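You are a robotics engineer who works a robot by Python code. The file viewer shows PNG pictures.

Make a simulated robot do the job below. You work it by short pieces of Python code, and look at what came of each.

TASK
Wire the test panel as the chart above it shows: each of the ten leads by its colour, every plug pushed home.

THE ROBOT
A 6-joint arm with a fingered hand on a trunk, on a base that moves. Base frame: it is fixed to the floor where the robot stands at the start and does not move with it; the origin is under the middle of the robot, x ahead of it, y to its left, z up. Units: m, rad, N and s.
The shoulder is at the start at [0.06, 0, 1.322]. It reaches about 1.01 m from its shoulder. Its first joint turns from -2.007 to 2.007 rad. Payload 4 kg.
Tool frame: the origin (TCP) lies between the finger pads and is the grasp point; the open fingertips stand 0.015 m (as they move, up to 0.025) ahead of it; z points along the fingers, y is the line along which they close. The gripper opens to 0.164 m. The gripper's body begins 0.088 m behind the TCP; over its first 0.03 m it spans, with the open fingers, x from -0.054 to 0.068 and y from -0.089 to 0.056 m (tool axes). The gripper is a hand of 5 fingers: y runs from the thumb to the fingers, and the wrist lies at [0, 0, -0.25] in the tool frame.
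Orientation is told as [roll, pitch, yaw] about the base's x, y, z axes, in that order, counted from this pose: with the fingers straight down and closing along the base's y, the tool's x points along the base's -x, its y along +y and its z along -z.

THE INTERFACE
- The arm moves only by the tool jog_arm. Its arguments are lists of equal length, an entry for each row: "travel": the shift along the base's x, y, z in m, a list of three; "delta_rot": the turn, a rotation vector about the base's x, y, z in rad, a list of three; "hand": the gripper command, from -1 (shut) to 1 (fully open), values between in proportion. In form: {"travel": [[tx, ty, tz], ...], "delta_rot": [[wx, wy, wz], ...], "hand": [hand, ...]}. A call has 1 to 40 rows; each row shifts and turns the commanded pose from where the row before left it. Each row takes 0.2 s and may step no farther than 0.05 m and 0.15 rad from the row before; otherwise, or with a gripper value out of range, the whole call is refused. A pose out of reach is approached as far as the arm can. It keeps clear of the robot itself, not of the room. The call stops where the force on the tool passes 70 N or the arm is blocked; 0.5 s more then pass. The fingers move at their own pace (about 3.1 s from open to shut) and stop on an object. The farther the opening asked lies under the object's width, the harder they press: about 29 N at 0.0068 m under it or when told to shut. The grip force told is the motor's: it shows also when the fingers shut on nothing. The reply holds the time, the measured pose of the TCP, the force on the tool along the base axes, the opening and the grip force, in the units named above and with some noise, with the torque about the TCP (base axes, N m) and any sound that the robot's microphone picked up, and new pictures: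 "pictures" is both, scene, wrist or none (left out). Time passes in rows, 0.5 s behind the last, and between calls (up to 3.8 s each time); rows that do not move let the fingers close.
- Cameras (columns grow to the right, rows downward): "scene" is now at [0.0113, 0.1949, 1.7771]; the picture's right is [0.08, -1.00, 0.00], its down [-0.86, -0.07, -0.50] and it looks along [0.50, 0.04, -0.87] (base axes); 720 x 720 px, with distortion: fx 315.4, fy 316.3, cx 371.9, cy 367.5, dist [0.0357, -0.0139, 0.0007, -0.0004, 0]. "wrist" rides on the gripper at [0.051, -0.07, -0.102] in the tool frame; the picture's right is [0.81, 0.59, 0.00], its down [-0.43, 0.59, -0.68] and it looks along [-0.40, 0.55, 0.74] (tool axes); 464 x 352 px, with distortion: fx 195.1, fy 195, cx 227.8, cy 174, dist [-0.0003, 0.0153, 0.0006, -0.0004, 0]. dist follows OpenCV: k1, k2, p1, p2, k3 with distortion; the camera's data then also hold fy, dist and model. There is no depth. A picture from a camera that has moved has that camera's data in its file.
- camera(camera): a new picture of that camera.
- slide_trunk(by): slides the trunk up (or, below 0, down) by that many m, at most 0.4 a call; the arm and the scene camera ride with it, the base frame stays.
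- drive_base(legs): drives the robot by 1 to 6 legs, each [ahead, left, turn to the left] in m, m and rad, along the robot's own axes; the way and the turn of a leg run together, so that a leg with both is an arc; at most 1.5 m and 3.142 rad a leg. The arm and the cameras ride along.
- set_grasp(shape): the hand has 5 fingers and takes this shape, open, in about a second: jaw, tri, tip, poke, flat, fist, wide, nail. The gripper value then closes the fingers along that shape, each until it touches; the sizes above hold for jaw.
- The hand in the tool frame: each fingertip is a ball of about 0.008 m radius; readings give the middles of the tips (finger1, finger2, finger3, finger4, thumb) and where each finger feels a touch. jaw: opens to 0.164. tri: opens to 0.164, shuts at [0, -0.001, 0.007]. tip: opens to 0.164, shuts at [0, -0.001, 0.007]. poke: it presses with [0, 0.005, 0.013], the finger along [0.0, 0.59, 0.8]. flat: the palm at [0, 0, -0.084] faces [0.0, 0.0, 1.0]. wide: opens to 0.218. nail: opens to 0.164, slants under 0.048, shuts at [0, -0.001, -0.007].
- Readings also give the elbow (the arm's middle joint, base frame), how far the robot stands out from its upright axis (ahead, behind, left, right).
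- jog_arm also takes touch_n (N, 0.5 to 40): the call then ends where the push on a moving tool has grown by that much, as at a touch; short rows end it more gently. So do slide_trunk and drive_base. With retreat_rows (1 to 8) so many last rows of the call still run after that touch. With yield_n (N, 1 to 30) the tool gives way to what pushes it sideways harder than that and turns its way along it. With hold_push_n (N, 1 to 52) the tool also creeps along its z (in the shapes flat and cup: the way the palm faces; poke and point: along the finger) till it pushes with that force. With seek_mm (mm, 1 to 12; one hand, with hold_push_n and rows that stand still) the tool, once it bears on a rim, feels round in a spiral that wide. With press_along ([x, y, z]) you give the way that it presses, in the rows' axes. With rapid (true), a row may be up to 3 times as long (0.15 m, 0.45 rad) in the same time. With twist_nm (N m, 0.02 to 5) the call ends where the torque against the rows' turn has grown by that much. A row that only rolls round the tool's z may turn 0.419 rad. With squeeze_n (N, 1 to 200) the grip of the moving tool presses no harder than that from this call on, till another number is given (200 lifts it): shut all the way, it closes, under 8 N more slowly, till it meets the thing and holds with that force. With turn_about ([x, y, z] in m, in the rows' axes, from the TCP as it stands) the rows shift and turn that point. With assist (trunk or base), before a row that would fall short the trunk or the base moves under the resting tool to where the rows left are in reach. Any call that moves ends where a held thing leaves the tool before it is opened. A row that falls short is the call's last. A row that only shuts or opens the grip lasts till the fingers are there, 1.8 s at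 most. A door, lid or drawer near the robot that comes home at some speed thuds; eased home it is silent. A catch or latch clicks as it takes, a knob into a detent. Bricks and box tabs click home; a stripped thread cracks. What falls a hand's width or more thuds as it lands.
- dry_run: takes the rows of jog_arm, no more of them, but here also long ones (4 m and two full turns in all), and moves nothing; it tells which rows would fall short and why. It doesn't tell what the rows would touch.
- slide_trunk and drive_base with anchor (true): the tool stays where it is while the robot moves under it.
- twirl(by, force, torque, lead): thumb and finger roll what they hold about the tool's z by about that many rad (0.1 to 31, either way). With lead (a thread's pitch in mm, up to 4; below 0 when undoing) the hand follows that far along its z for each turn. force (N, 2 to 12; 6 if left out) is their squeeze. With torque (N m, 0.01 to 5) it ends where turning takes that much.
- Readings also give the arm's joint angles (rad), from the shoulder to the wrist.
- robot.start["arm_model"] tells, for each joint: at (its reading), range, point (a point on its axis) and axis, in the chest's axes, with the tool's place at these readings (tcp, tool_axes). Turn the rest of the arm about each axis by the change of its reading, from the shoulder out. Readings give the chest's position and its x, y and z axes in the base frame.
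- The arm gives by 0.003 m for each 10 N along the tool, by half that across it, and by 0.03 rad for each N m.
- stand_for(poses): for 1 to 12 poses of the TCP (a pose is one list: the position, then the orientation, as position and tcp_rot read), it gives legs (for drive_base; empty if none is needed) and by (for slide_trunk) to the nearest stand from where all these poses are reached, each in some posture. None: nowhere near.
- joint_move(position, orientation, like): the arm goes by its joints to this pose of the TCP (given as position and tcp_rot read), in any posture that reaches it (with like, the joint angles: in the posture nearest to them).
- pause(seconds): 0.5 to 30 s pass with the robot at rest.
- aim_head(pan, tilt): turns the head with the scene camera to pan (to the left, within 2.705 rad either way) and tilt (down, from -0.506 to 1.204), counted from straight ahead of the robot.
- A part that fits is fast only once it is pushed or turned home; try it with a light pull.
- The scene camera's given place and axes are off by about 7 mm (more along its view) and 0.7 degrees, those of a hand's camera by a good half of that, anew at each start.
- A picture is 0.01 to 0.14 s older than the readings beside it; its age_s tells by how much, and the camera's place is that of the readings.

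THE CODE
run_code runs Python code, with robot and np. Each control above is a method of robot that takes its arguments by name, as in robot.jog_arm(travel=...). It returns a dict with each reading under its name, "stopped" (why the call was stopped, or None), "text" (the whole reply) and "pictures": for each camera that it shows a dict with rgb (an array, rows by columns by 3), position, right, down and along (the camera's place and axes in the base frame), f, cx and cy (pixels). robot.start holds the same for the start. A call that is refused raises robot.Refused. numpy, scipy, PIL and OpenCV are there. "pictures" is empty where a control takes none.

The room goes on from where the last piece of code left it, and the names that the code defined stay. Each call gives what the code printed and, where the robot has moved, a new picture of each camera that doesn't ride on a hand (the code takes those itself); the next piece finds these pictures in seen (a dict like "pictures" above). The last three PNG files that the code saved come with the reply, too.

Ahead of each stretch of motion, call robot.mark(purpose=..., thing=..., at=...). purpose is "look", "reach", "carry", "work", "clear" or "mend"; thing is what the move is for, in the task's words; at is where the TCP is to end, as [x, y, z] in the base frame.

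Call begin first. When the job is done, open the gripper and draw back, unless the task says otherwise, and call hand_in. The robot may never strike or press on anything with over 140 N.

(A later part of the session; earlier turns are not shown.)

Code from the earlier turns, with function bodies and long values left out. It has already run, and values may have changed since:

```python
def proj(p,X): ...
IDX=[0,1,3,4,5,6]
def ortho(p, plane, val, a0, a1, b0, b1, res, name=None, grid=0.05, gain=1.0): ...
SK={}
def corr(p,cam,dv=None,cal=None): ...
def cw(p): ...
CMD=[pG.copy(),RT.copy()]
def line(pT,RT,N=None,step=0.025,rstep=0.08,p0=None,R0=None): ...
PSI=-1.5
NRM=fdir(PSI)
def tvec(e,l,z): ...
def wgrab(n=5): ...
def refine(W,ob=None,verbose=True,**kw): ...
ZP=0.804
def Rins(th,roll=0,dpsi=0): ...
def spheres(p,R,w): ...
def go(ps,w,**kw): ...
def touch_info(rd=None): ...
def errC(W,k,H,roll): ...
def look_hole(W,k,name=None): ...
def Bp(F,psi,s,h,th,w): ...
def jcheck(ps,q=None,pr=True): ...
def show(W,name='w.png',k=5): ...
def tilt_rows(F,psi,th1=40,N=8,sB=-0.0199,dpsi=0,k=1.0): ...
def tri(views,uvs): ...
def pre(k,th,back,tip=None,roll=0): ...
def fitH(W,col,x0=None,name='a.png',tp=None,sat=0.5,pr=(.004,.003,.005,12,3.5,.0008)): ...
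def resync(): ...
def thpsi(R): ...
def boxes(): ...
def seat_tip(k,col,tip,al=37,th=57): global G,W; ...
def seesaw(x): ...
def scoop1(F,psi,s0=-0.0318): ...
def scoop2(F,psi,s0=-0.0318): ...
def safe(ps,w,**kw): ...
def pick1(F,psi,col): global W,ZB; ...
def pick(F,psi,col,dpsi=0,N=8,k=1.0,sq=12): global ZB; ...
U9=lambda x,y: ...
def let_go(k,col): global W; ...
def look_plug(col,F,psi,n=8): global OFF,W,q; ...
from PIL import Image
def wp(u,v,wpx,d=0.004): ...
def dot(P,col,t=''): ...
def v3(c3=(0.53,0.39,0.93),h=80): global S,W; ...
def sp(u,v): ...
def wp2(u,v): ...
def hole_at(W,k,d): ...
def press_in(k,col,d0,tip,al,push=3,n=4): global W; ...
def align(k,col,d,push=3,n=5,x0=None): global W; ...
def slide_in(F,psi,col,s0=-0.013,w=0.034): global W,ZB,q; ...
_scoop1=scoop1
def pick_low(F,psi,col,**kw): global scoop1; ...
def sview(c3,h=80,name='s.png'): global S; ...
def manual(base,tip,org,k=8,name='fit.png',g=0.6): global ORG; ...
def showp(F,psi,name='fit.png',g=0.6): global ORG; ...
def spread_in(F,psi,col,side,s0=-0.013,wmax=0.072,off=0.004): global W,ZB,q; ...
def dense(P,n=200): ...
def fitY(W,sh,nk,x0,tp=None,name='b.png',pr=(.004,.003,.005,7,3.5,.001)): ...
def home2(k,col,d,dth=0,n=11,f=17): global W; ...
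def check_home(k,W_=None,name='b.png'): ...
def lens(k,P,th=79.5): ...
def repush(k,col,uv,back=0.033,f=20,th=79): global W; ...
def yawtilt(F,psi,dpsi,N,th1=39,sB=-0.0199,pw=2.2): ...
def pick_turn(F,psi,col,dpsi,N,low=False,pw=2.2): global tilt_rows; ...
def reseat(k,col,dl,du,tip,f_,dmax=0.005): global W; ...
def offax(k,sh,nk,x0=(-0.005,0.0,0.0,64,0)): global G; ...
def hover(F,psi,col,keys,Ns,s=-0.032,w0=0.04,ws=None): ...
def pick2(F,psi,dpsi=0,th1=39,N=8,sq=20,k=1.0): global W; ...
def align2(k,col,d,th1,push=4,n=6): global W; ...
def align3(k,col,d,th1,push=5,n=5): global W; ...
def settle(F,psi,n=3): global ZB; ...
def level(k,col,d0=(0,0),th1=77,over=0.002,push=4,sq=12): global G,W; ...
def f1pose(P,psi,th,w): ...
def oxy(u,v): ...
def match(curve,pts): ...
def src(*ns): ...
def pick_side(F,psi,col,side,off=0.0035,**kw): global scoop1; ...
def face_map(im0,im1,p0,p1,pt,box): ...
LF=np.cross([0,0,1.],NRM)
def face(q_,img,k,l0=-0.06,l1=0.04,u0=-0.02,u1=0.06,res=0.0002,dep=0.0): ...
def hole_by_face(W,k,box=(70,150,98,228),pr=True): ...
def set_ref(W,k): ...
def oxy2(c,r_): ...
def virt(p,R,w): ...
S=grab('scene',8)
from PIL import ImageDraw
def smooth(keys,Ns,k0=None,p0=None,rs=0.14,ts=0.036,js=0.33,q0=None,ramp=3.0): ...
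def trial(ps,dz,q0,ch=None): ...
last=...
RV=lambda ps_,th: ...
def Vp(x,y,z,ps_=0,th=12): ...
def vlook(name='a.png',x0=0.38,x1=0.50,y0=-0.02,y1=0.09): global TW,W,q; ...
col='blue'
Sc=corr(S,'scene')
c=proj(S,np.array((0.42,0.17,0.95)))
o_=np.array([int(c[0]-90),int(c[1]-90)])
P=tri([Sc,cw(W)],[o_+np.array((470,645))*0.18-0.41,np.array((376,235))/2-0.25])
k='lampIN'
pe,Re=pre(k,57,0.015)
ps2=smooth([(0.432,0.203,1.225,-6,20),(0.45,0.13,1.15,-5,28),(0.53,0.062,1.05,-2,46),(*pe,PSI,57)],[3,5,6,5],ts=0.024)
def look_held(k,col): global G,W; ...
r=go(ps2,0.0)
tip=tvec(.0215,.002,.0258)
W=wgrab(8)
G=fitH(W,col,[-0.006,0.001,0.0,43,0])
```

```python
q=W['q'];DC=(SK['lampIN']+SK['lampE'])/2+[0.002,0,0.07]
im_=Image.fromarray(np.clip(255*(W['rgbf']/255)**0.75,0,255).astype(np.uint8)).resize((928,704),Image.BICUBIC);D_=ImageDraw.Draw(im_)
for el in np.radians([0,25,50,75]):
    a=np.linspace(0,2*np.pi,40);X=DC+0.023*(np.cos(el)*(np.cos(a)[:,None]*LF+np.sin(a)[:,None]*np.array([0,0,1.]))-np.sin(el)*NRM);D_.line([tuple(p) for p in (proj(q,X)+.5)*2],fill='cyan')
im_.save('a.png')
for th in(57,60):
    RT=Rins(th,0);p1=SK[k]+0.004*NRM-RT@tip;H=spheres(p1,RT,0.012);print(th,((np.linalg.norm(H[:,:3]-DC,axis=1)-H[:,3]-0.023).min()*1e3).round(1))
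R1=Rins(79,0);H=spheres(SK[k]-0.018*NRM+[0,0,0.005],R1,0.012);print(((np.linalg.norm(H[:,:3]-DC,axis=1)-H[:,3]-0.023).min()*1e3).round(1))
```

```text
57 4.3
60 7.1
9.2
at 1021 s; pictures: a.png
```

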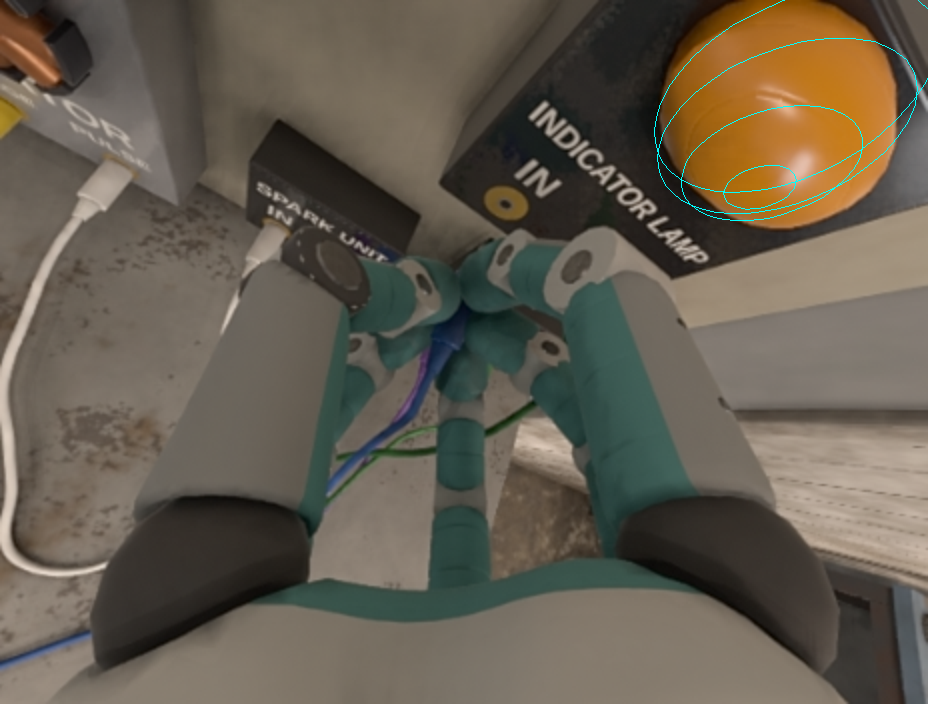

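```python
_boxes2=boxes
def boxes():
    B=_boxes2();B['dome']=(DC+[-0.018,-0.014,-0.014],DC+[0,0.014,0.014]);return B
print(seat_tip(k,col,tip,al=44,th=60))
W=wgrab(8);B=hole_by_face(W,k,box=(92,245,110,195));G=fitH(W,col,[-0.006,0.001,0.0,43,0]);errC(W,k,G,0)
```

```text
clearance mm {'lampIN': (np.float64(4.5), 6), 'dome': (np.float64(3.4), 6)} of 7
rows 7 max joint step 0.03 ik err 0.0000 q end [ 0.78  0.64  1.86  1.9   0.68 -0.54] j5 min 0.66 j6 -0.55 -0.51
   cmd-meas mm [ 0.   1.9 -1.8] rot mrad [-2.  2. -4.]
[0.6138, 0.0245, 0.9984] [-1.7, 0.4, 1.3] stopped in row 7: 
T [-9.8 -9.8  4.9] [-9.2  9.8  4. ] r [15.2  8.7 13.8 13.5 12. ] g 11.8 | o1 [-2.  -0.6  7.7] | o2 [-2.6  3.   2.3] | o3 [ 1.7  4.5 -2. ] | o4 [ 2.6 -3.9 -1.4] | o5 [-1.6 -4.5 -0.2]
ring [1.3 2.8] [0.2  0.15] 29 hole [-0.1  1.4] 9
refine ['lampIN'] [-0.9 -1.8 -0.3  0.4 -0.2 -0.1] max res 0.4
tip: in 0.4 up 2.0 left 0.3 | if on the face: up 2.5 left 0.5 | if at hole height: in 2.1 left -0.6 | B back 33.6 up -13.7 left -1.7 | plug pitch 15.9 yaw 0.1
True
match 0.94 [11  4] [1.7 2.1]
refine ['lampIN'] [-1.2 -1.3 -0.2  0.3 -0.3 -0.1] max res 0.3
shoulder [-7.4  0.4 -0.3] alpha 44.1 yaw 4.0 D 11.3 tip [20.6  3.1 26.8] sd [1.3 1.1 1.6] a 16.5 [ 0.4 -0.6  0.3 -1.2  0.1] dil 0.26
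tip: in 0.3 up 0.4 left 1.3 | if on the face: up 0.9 left 1.4 | if at hole height: in 0.7 left 1.1 | B back 34.1 up -14.0 left -1.6 | plug pitch 15.8 yaw 4.0
at 1023 s; pictures: scene, a.png
```

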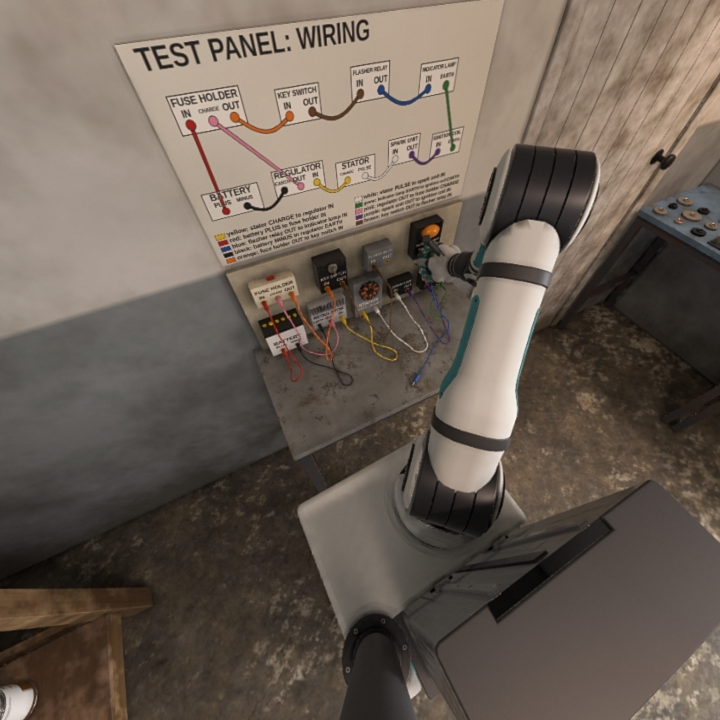

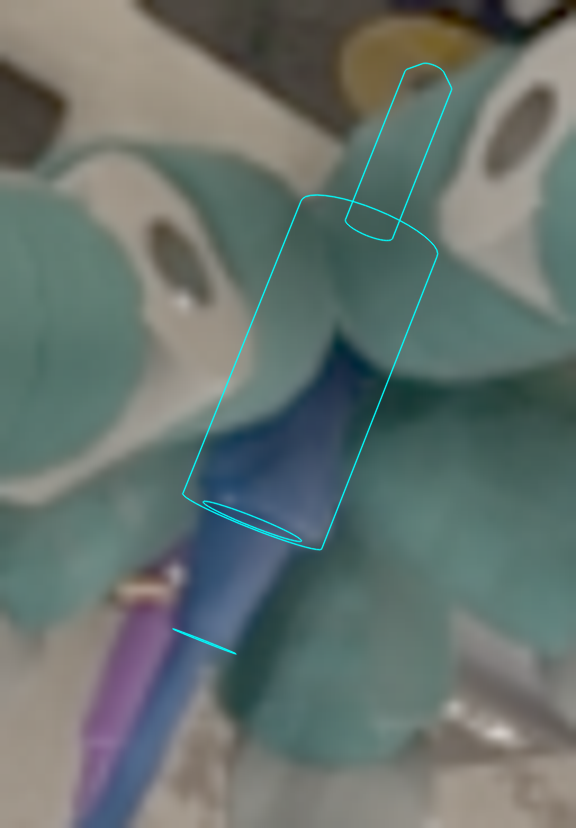

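```python
print(level(k,col,(-0.0003,0),over=0.006,th1=78,sq=10));B=hole_by_face(W,k,box=(92,245,110,195))
```

```text
shift [0.  1.  8.3]
   cmd-meas mm [0. 0. 0.] rot mrad [-1. -1.  4.]
[0.6147, 0.025, 1.0048] [-2.9, 0.8, -2.8] None 0.0166
T [-7.7 -9.7  3.8] [-9.7  9.7  5.6] r [ 9.8  9.9 12.4 13.7 11.8] g 10.1 | o2 [-0.8  4.4 -0.4] | o3 [1.3 5.2 0.2] | o4 [ 4.1 -3.1 -1.2] | o5 [-3.7 -3.3  1.3]
ring [ 0.4 -0.4] [0.45 0.2 ] 16 hole [-0.7  5.5] 4
refine ['lampIN'] [-0.2  0.2  0.  -0.1 -0.1 -0. ] max res 0.2
tip: in -1.3 up 16.7 left 1.7 | if on the face: up 15.8 left 1.1 | if at hole height: in 24.1 left -9.0 | B back 29.3 up -6.2 left -1.1 | plug pitch 31.9 yaw 3.7
True
match 0.98 [ 1 -5] [ 0.9 -0.6]
refine ['lampIN'] [-0.7  0.4  0.1 -0.1 -0.2 -0. ] max res 0.2
at 1025 s; pictures: scene, a.png
```

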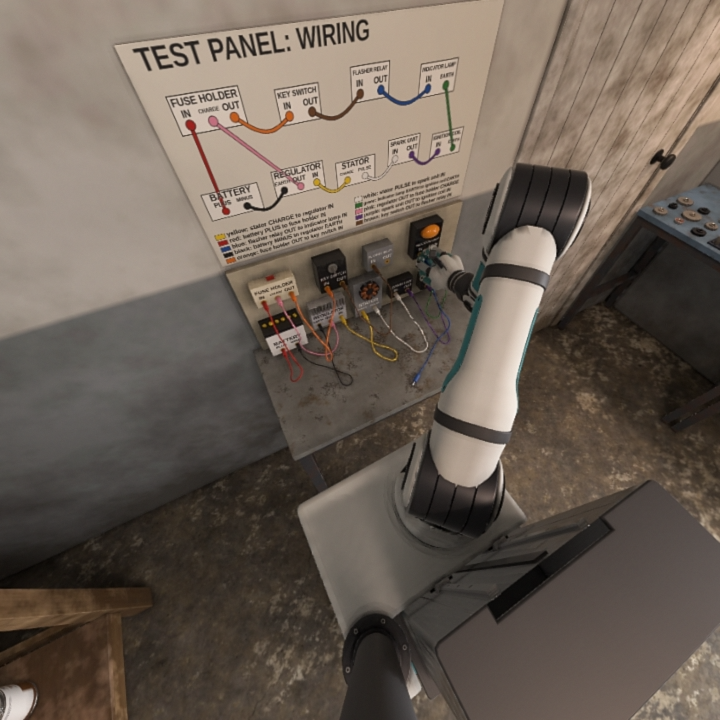

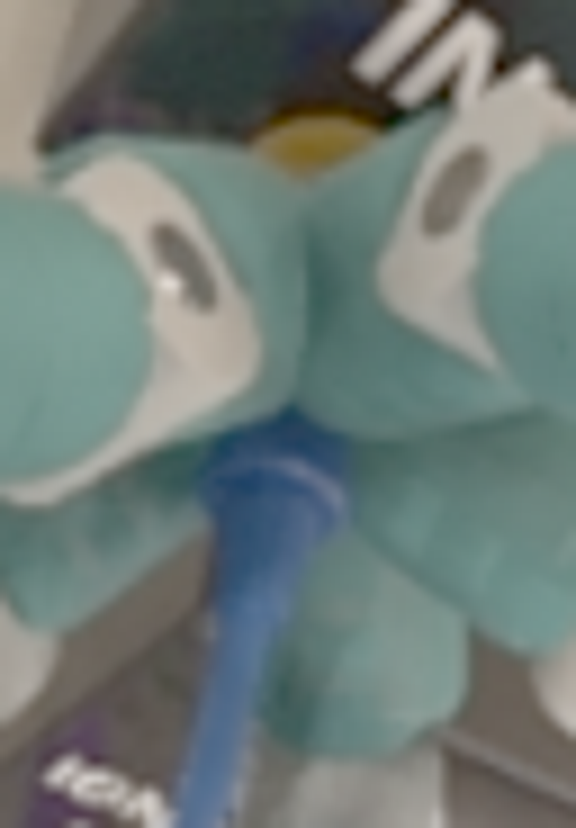

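```python
d=offax(k,U9(273,503),U9(247,622),x0=(-0.003,0,0,74,0));print(d*1e3)
```

```text
shoulder [-3.8  1.1 -2.4] alpha 78.6 yaw -0.9 D 11.7 tip [ 3.9  0.5 35.8] a 18.3 [ 0.  -0.   0.2 -0.4  0.2 -0.9  0.6  0.7 -0.6  0.2 -0.1]
shoulder back 35.4 up -0.4 left 0.3
tip: in 3.6 up -0.7 left -0.5 | if on the face: up 2.0 left 1.0 | if at hole height: in 2.6 left -0.1 | B back 29.5 up -6.6 left -0.9 | plug pitch -0.6 yaw -1.1
[-0.0071 -0.2695  0.3583]
at 1025 s; pictures: b.png
```

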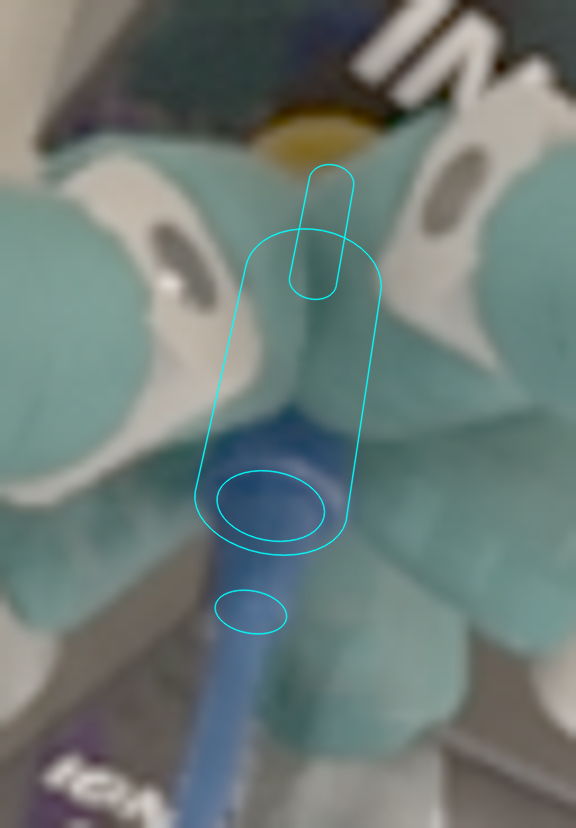

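```python
print(home2(k,col,np.array([0,-0.0003,-0.0003]),dth=2,n=13,f=20))
```

```text
theta 77.6 79.6
   cmd-meas mm [0. 0. 0.] rot mrad [-1.  6.  2.]
[0.6251, 0.0252, 1.0046] [-18.7, 4.8, 0.6] None HEARD snap
T [-7.3 -9.2  4.1] [-9.5  9.   4.7] r [ 9.2  9.  11.7 13.1 11.8] g 16.0 | o1 [-5.1 -1.3  1.2] | o2 [-1.4  3.4  0.9] | o3 [1.3 5.2 0.1] | o4 [ 3.6 -3.1 -1.2] | o5 [-2.7 -4.8  0.2]
True
at 1028 s; pictures: scene
```

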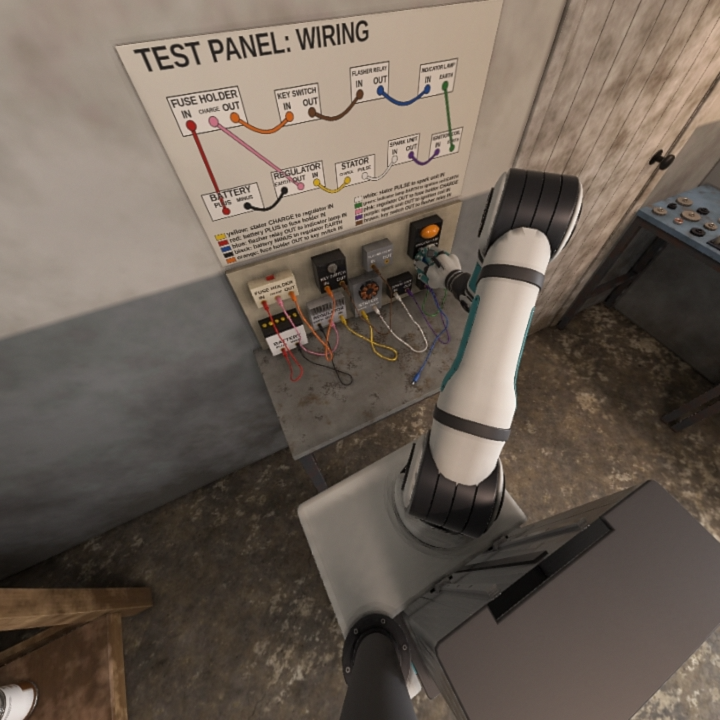

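```python
let_go(k,col);touch_info();v3((0.47,0.1,0.86),h=65);print(CMD[0],thpsi(CMD[1]),last['joint angles']);Sc=corr(S,'scene');ortho(Sc,'z',0.804,-0.05,0.30,0.29,0.56,0.0004,'o.png',gain=1.3)
```

```text
cmd-meas mm [-3.1 -0.7  0.1] rot mrad [-4. 10. -3.]
[0.6028, 0.0253, 1.0083] [0.4, -0.3, -0.2]
T [-22.4 -16.1   7.8] [-21.8  16.2   6.1] r [27.8 27.5 27.5 27.2 28.5] g 0.0
[0.6025 0.0252 1.0062] (np.float64(-1.6308087990400821), np.float64(77.08912790397234)) [0.857, 0.726, 0.0, 1.925, 2.162, 1.047, -0.845]
at 1030 s; pictures: scene, s.png, w.png, o.png
```

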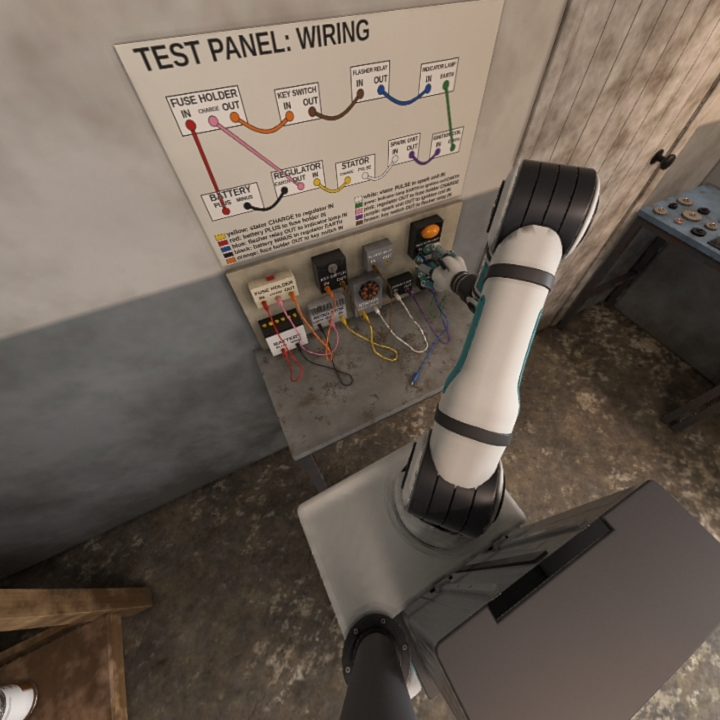

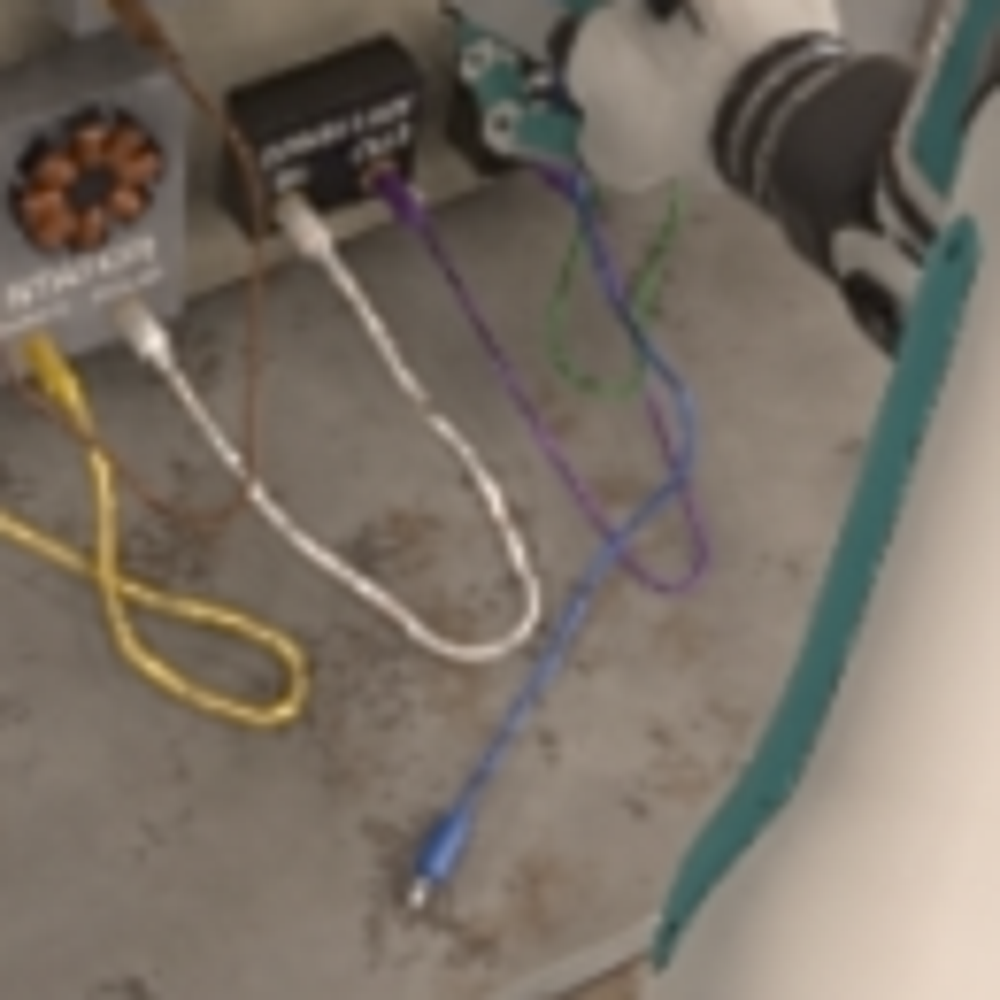

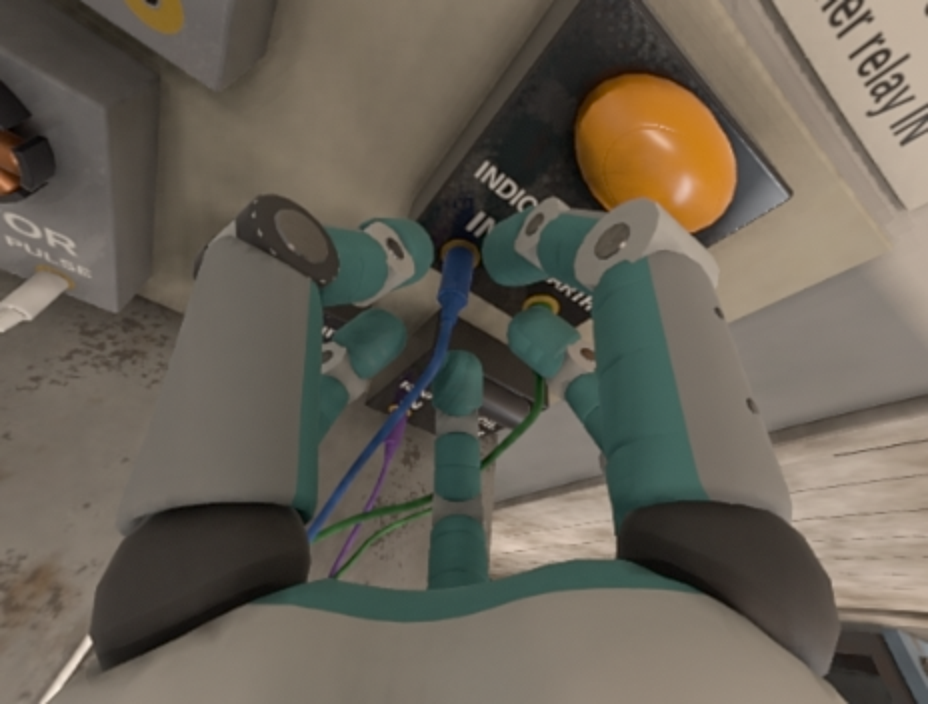

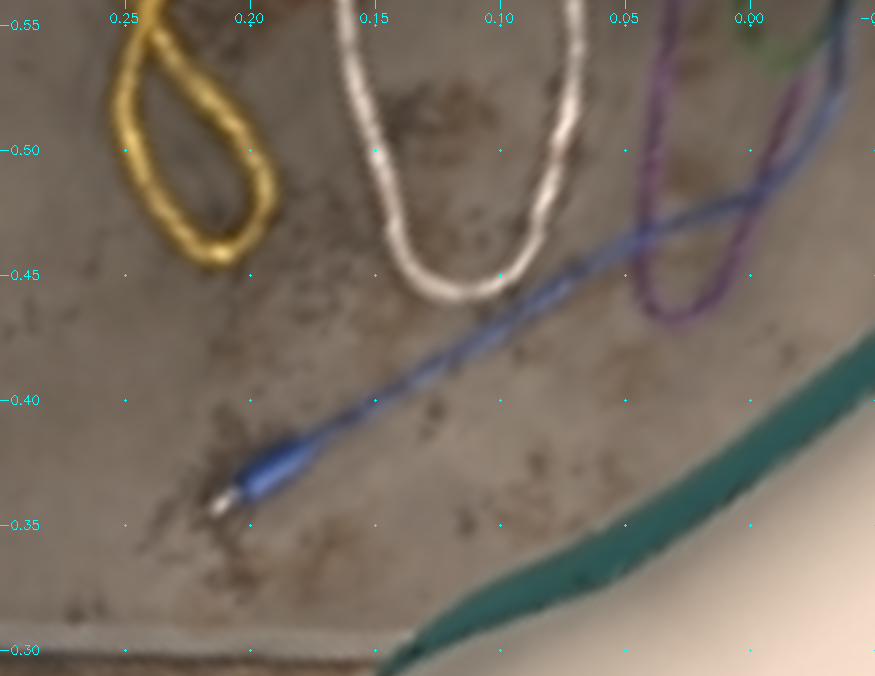

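```python
check_home('lampIN',name='b.png')
F=np.array([0.3645,0.2035,ZP]);psi=122.
ph,Rh=Bp(F,psi,-0.032,0.022,5,0.032)
ps=smooth([(0.567,0.027,1.023,2,72),(0.495,0.065,1.025,22,42),(0.415,0.15,0.945,80,13),(*ph,psi,5)],[3,7,9,8]);J=jcheck(ps,pr=False);print(J[:,4].max(),J[:,1].min(),J[:,2].max())
qq=np.array(last['joint angles']);qq[IDX]=J[-1,:6];pp=scoop1(F,psi)+scoop2(F,psi)[0]+tilt_rows(F,psi,39,8)[0];print(jcheck(pp,q=qq,pr=False)[-1].round(3))
if safe(ps,0.04):
    robot.mark(purpose='reach',thing='blue plug',at=ph.tolist())
    r=go(ps,[0.04]*(len(ps)-8)+[0.032]*8,squeeze_n=20);print(r['position'],r['stopped'],r['contact_force'],r['joint angles']);touch_info()
    F,psi=look_plug('blue',F,psi);show(W)
```

```text
1.0227927349410657 0.4202451850792873 2.186950119542587
[ 0.678  0.907  1.71   0.223  1.186 -1.077  0.     0.06 ]
clearance mm {} of 22
rows 22 max joint step 0.22 ik err 0.0000 q end [ 0.57  0.55  2.19  0.08  0.49 -0.88] j5 min 0.49 j6 -0.88 -0.06
   cmd-meas mm [ 3.2 -0.2 -4.5] rot mrad [ -6. -14.   4.]
[0.3685, 0.1922, 0.8433] None [-0.4, -0.5, 0.3] [0.585, 0.539, 0.0, 2.18, 0.07, 0.518, -0.883]
T [-19.1 -13.5   6.5] [-18.4  13.1   6.3] r [24.2 23.5 23.4 22.6 23.6] g 0.0
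vis-cmd [-3.3 -0.6  4.4] OFF [-3.3 -0.6  4.4]
plug blue [0.3622 0.2061 0.804 ] 122.1 sd [0.0001 0.0002 0.359 ] (0.06, np.float64(1.06))
at 1035 s; pictures: scene, b.png, fit.png, w.png
```

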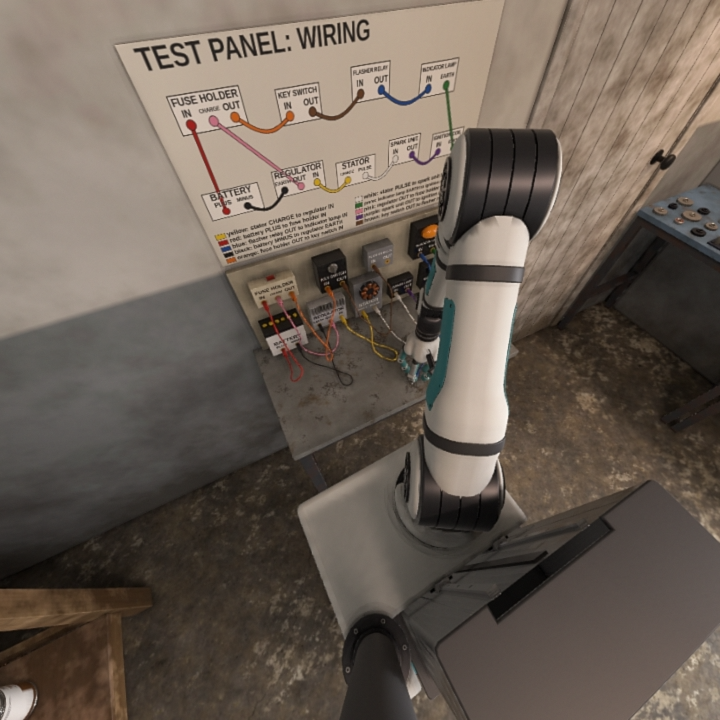

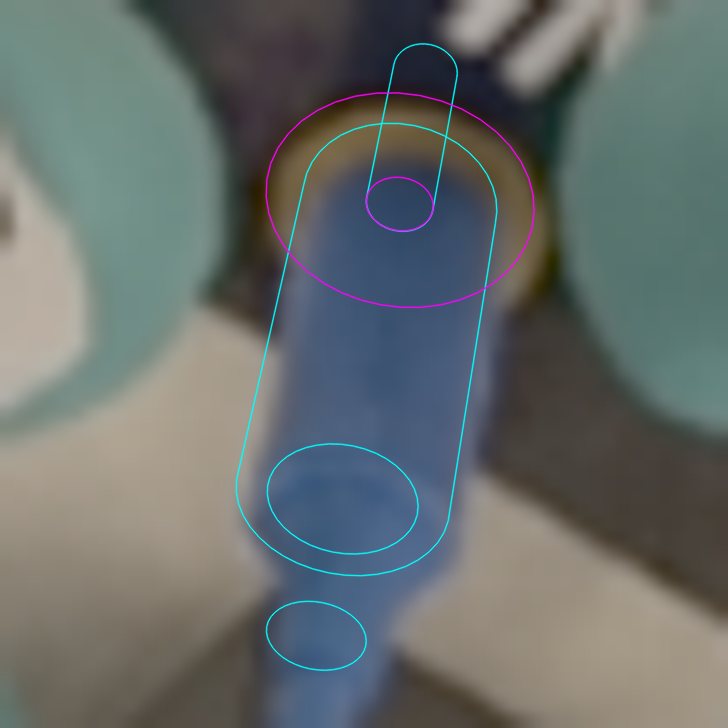

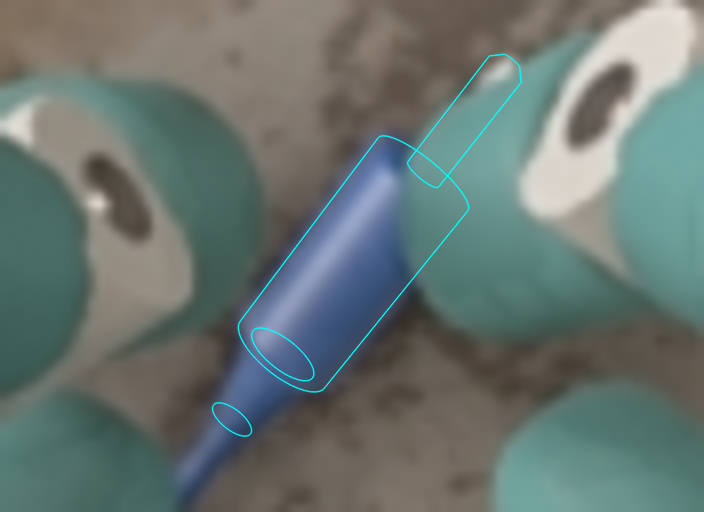

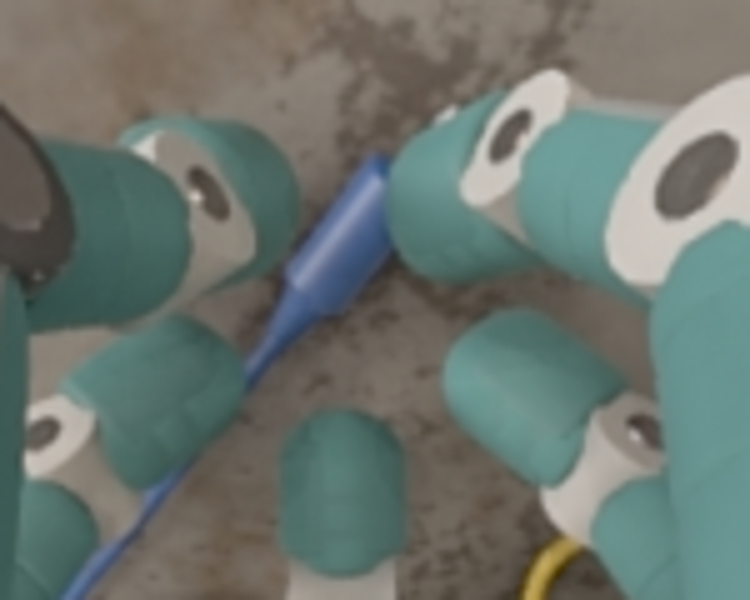

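```python
ph,Rh=Bp(F,psi,-0.032,0.010,5,0.032);r=go(line(ph,Rh,N=3),0.032);print(r['position'],r['contact_force']);F,psi=look_plug('blue',F,psi)
```

```text
cmd-meas mm [-0.6 -1.  -0.7] rot mrad [-4. -4. -1.]
[0.37, 0.1957, 0.8275] [0.5, 0.2, 0.5]
vis-cmd [ 0.6  2.6 -0.3] OFF [ 0.6  2.6 -0.3]
plug blue [0.363  0.2076 0.804 ] 121.7 sd [0.0001 0.0002 0.3138] (0.08, np.float64(1.01))
at 1036 s; pictures: scene, fit.png
```

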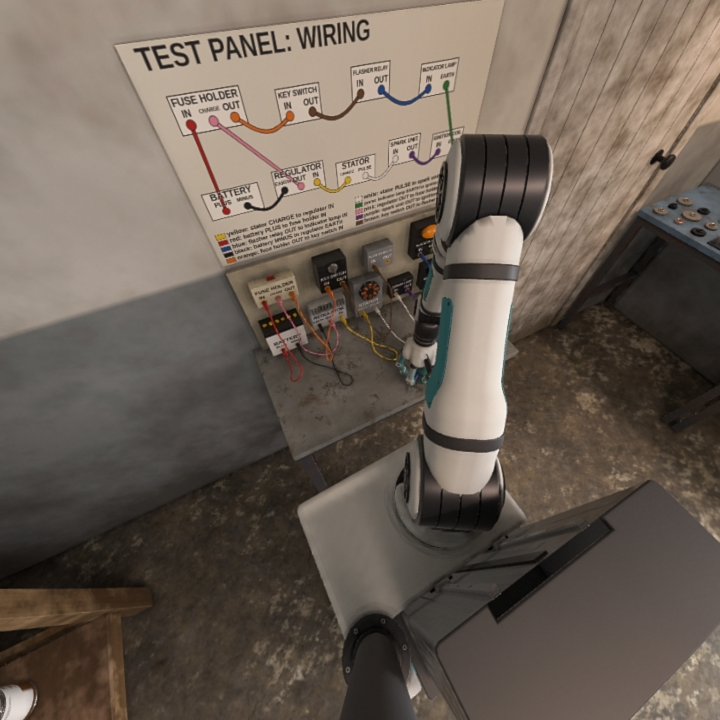

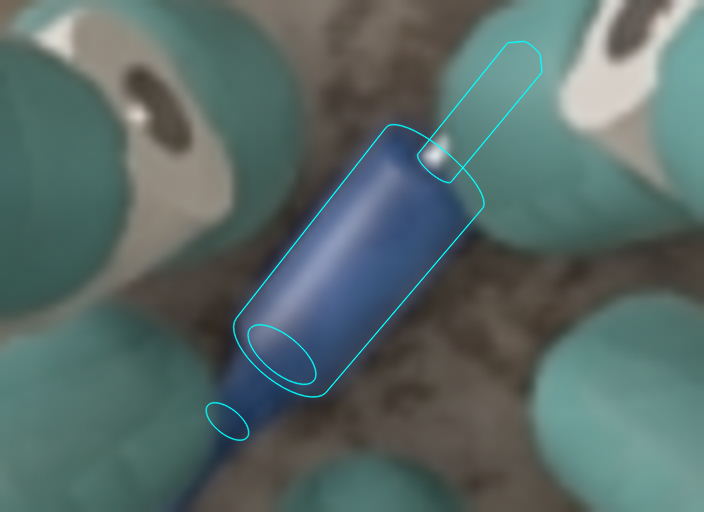

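```python
scoop1=lambda F,psi,s0=-0.0318:_scoop1(F,psi,s0)[1:]
try: print(pick(F,psi,col,dpsi=0,N=8))
finally: scoop1=_scoop1
```

```text
cmd-meas mm [-0.6  2.8 -0.7] rot mrad [-5. -2. -6.]
[0.3707, 0.1934, 0.8173] [0.1, 0.7, 5.0] 4.31
T [-19.1 -13.5   6.5] [-18.4  13.1   6.3] r [24.2 23.5 23.4 22.6 23.6] g 0.0 | o1 [-1.8  0.5  9.1]
   cmd-meas mm [-1.5  1.9 -3.2] rot mrad [-6. -4. -7.]
[0.3716, 0.1943, 0.8189] [-0.6, -0.2, 5.3] 5.0
T [-19.1 -13.5   6.5] [-18.4  13.1   6.3] r [23.3 23.5 23.4 22.6 23.6] g 0.1 | o1 [-0.5 -0.9  8.4]
   cmd-meas mm [-1.1  2.2 -4. ] rot mrad [-5. -2. -7.]
[0.3712, 0.194, 0.8188] [-0.7, 0.1, 7.7] 7.67
T [-19.1 -13.5   6.5] [-18.4  13.1   6.3] r [23.9 23.5 23.4 22.6 23.6] g 0.1 | o1 [-1.7  0.9  9.1] | o3 [-1.8  4.3  9.7]
   cmd-meas mm [-1.5  1.6 -0.4] rot mrad [1. 0. 0.]
[0.368, 0.2004, 0.8171] [0.8, -0.2, 2.7] 0.0281
T [-15.1 -10.9   5.2] [-15.4  11.    5.7] r [19.1 15.  18.6 18.9 18.2] g 4.5 | o1 [-4.6 -0.7  5.7] | o3 [ 3.1  5.5 -0.5] | o4 [ 2.8 -5.1  0.3]
clearance mm {'table': (np.float64(-0.5), 7)} of 8
rows 8 max joint step 0.10 ik err 0.0000 q end [ 0.68  0.9   1.73  0.23  1.17 -1.08] j5 min 0.56 j6 -1.08 -0.96
   cmd-meas mm [-1.8  2.  -1. ] rot mrad [ 2. -4. -1.]
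[0.3717, 0.1946, 0.8231] [0.0, 0.6, -0.5] 0.0269 None
T [-11.6 -10.7   3.8] [-12.6  11.3   3.9] r [16.9 12.8 15.8 16.9 15.4] g 7.6 | o1 [-1.7  0.7  7.7] | o2 [-1.5  7.1  2.9] | o3 [ 3.7  4.9 -0.3] | o4 [ 3.3 -5.2  1. ]
   cmd-meas mm [-1.9  2.  -0.8] rot mrad [ 4. -2.  1.]
[0.3718, 0.1946, 0.8232] [-0.6, -0.9, -0.2] 0.0256
T [-10.9 -10.6   3.3] [-10.8  10.9   3.5] r [16.8 10.5 15.3 15.3 12.2] g 12.3 | o1 [-1.6  0.7  7.6] | o2 [-1.3  5.   4.3] | o3 [ 2.7  6.6 -0.3] | o4 [ 2.3 -4.6 -0.2] | o5 [-2.9 -4.4  1.6]
True
at 1043 s; pictures: scene, w.png
```

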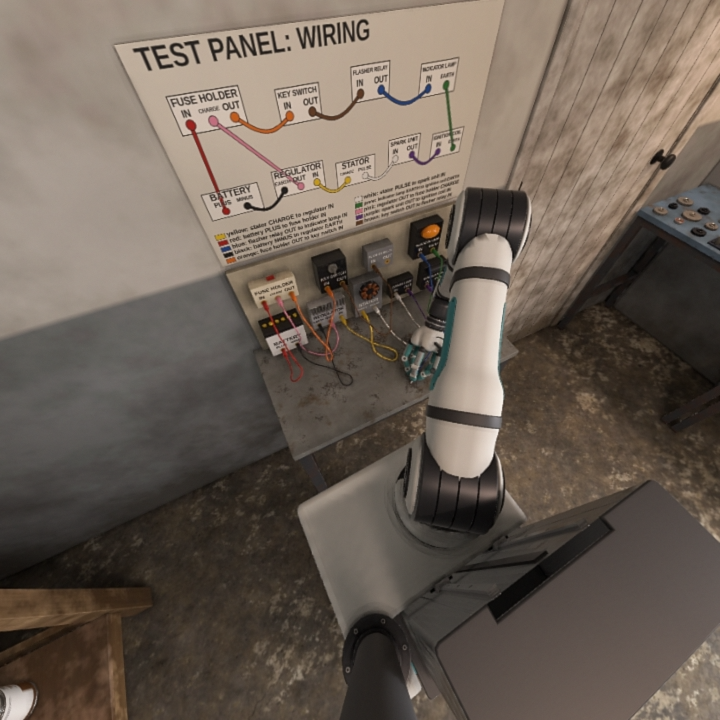

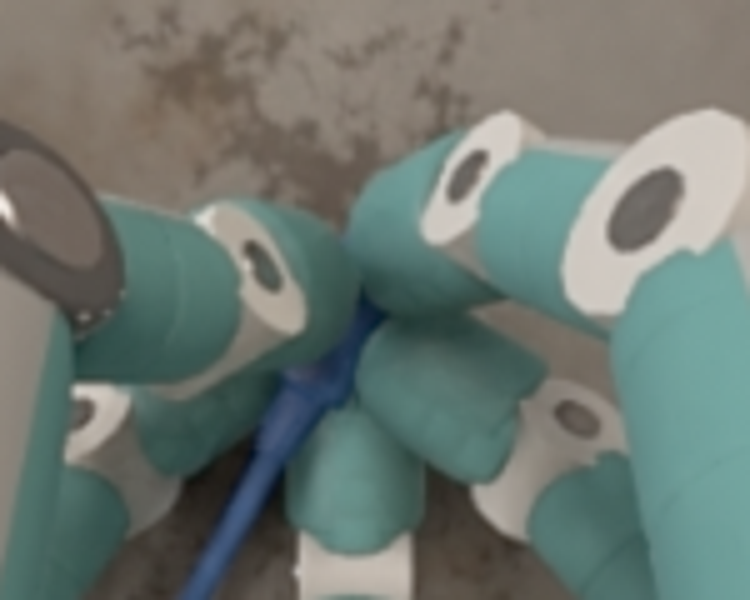

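```python
resync();k='flOUT';pe,Re=pre(k,57,0.015)
ps=smooth([(0.378,0.186,0.875,113,33),(0.42,0.15,0.965,58,28),(0.515,0.12,1.02,8,45),(*pe,PSI,57)],[4,8,8,6],ts=0.03);J=jcheck(ps,pr=False);print(J[:,4].max(),J[:,1].min(),J[:,2].max())
if safe(ps,0.012):
    robot.mark(purpose='carry',thing='blue plug',at=pe.tolist())
    r=go(ps,0.0);print(r['position'],r['contact_force'],r['stopped']);touch_info()
    if not r['stopped']: look_held(k,col)
    sview((0.52,0.1,0.92),h=60)
```

```text
1.165448556278448 0.2976491320882295 2.1692729724733995
clearance mm {'table': (np.float64(12.4), 0)} of 21
rows 21 max joint step 0.27 ik err 0.0000 q end [ 0.62  0.43  2.14  2.14  0.59 -0.69] j5 min 0.56 j6 -1.06 -0.11
   cmd-meas mm [-0.1  0.4  1.7] rot mrad [8. 3. 7.]
[0.6011, 0.1398, 1.0076] [-0.4, 0.5, 0.5] None
T [-10.9 -10.6   3.3] [-10.8  10.9   3.5] r [16.8 10.5 15.3 15.3 11.3] g 12.0 | o1 [-1.3  0.2  8.1] | o2 [-1.   4.8  4.9] | o3 [ 2.6  5.  -0.3] | o4 [ 2.1 -4.9 -0.1] | o5 [-3.7 -4.2  2.4]
ring [ 1.8 -1.2] [0.12 0.11] 62 hole [ 2.  -1.1] 32
refine ['flIN', 'flOUT'] [-1.2  0.5 -0.3 -0.2 -0.5  0.3] max res 4.1
shoulder [-7.1  1.1  1.3] alpha 41.4 yaw -0.3 D 12.1 tip [22.2  0.9 27.1] sd [1.2 1.  1.4] a 18.4 [ 0.9  1.3  0.4 -1.9 -0.7] dil 0.05
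at 1048 s; pictures: scene, a.png, w.png, s.png
```

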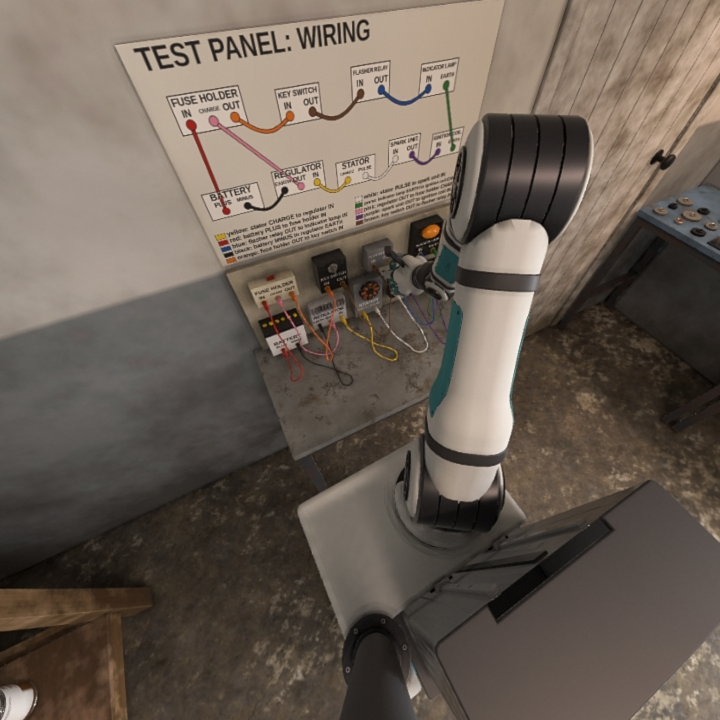

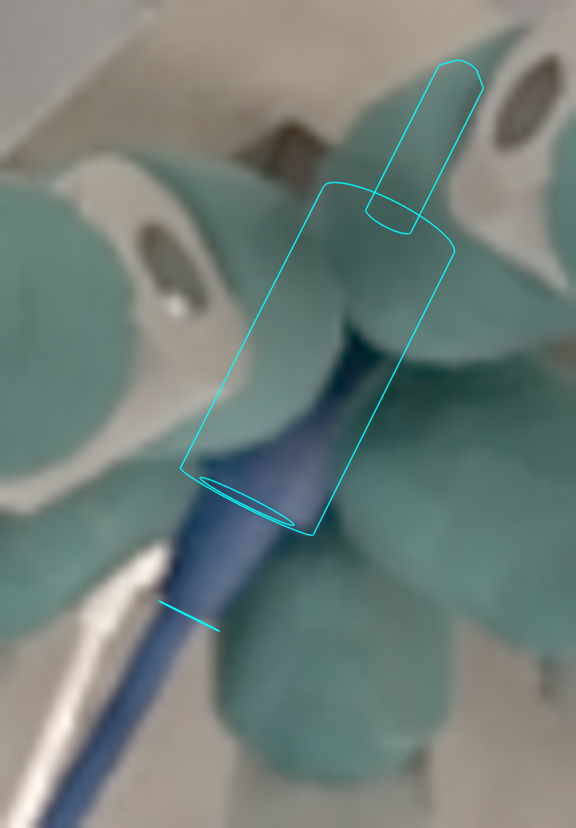

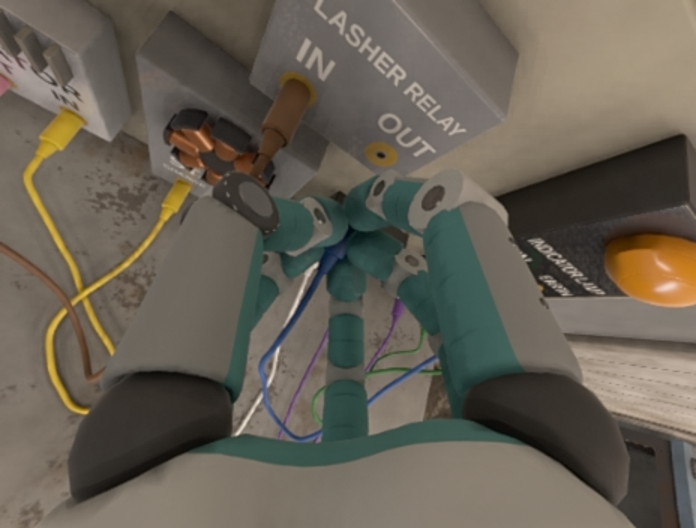

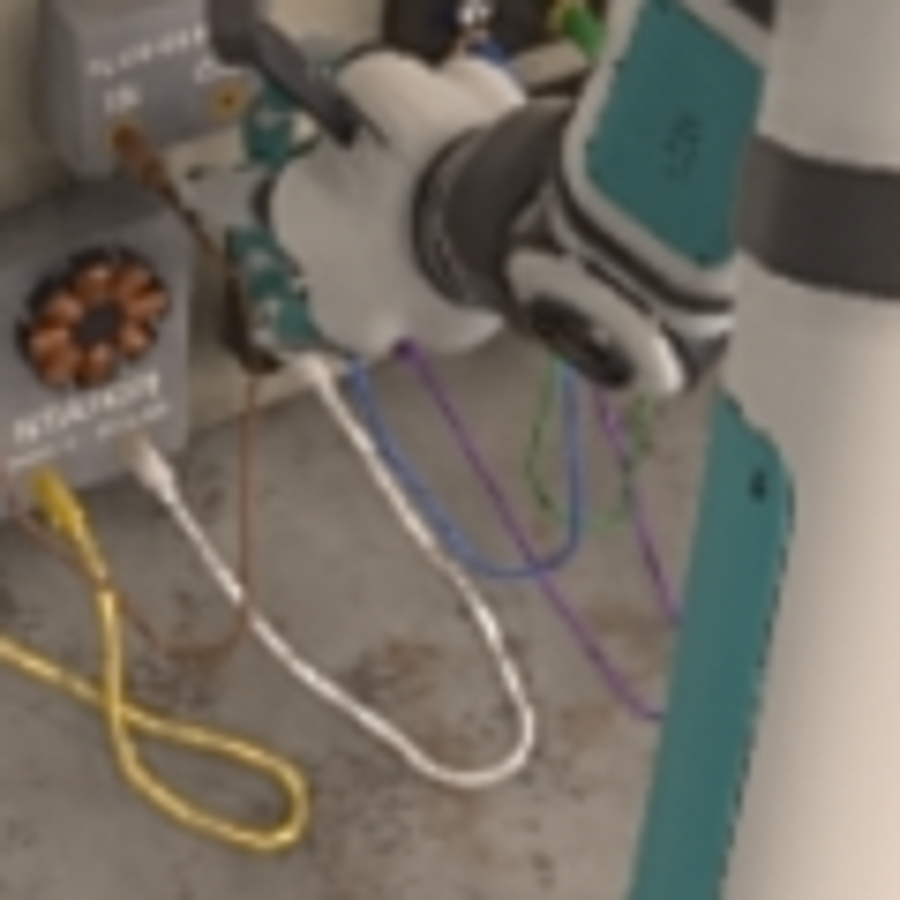

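```python
def hole_at(W,k,d):
    q=cw(W);refine(W,{k:(proj(q,SK[k])+np.array(d),0.2)})
hole_at(W,k,(1.9,-1.15));set_ref(W,k);tip=tvec(.0226,.001,.0266);print(seat_tip(k,col,tip,al=41,th=57))
W=wgrab(8);B=hole_by_face(W,k,box=(92,245,30,175));G=fitH(W,col,[-0.006,0.001,0.0,42,0]);errC(W,k,G,0)
```

```text
refine ['flOUT'] [-1.2  0.6  0.4 -0.2 -0.3 -0.1] max res 0.3
clearance mm {'flIN': (np.float64(7.4), 6)} of 7
rows 7 max joint step 0.03 ik err 0.0000 q end [ 0.59  0.45  2.09  2.13  0.56 -0.66] j5 min 0.56 j6 -0.68 -0.66
   cmd-meas mm [0.  0.7 1.9] rot mrad [10.  5.  8.]
[0.6158, 0.1396, 1.0115] [-1.6, -1.0, 0.0] stopped in row 6: 
T [-10.6 -10.6   3.9] [-10.8  11.    4.4] r [15.4  9.3 15.  15.4 10.8] g 10.3 | o1 [-1.  -0.6  7.7] | o2 [-1.8  3.1  5.4] | o3 [2.1 5.5 0.3] | o4 [ 2.7 -4.7  0.3] | o5 [-2.7 -3.5  1.6]
ring [2.4 1. ] [0.3 0.2] 22 hole [1.2 3.9] 12
refine ['flIN', 'flOUT'] [-1.9 -0.6 -1.6  0.2 -0.4  0. ] max res 1.6
tip: in -0.1 up 1.0 left 2.2 | if on the face: up 0.8 left 2.1 | if at hole height: in 0.6 left 1.8 | B back 37.1 up -14.3 left 1.6 | plug pitch 16.0 yaw -0.4
True
match 0.91 [ 5 -6] [2.  0.1]
refine ['flOUT'] [-1.3 -0.1  0.1  0.  -0.3 -0.1] max res 0.3
shoulder [-7.1  1.   2.5] alpha 41.9 yaw -0.7 D 11.9 tip [21.9  0.6 28.5] sd [1.1 1.  1.3] a 18.7 [ 0.6  0.6  0.4 -1.5 -0.4] dil -0.06
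tip: in 1.3 up -1.8 left 0.4 | if on the face: up -0.0 left 1.2 | if at hole height: in -0.0 left 1.2 | B back 36.9 up -15.5 left 0.2 | plug pitch 15.2 yaw -1.0
at 1050 s; pictures: scene, b.png, a.png
```

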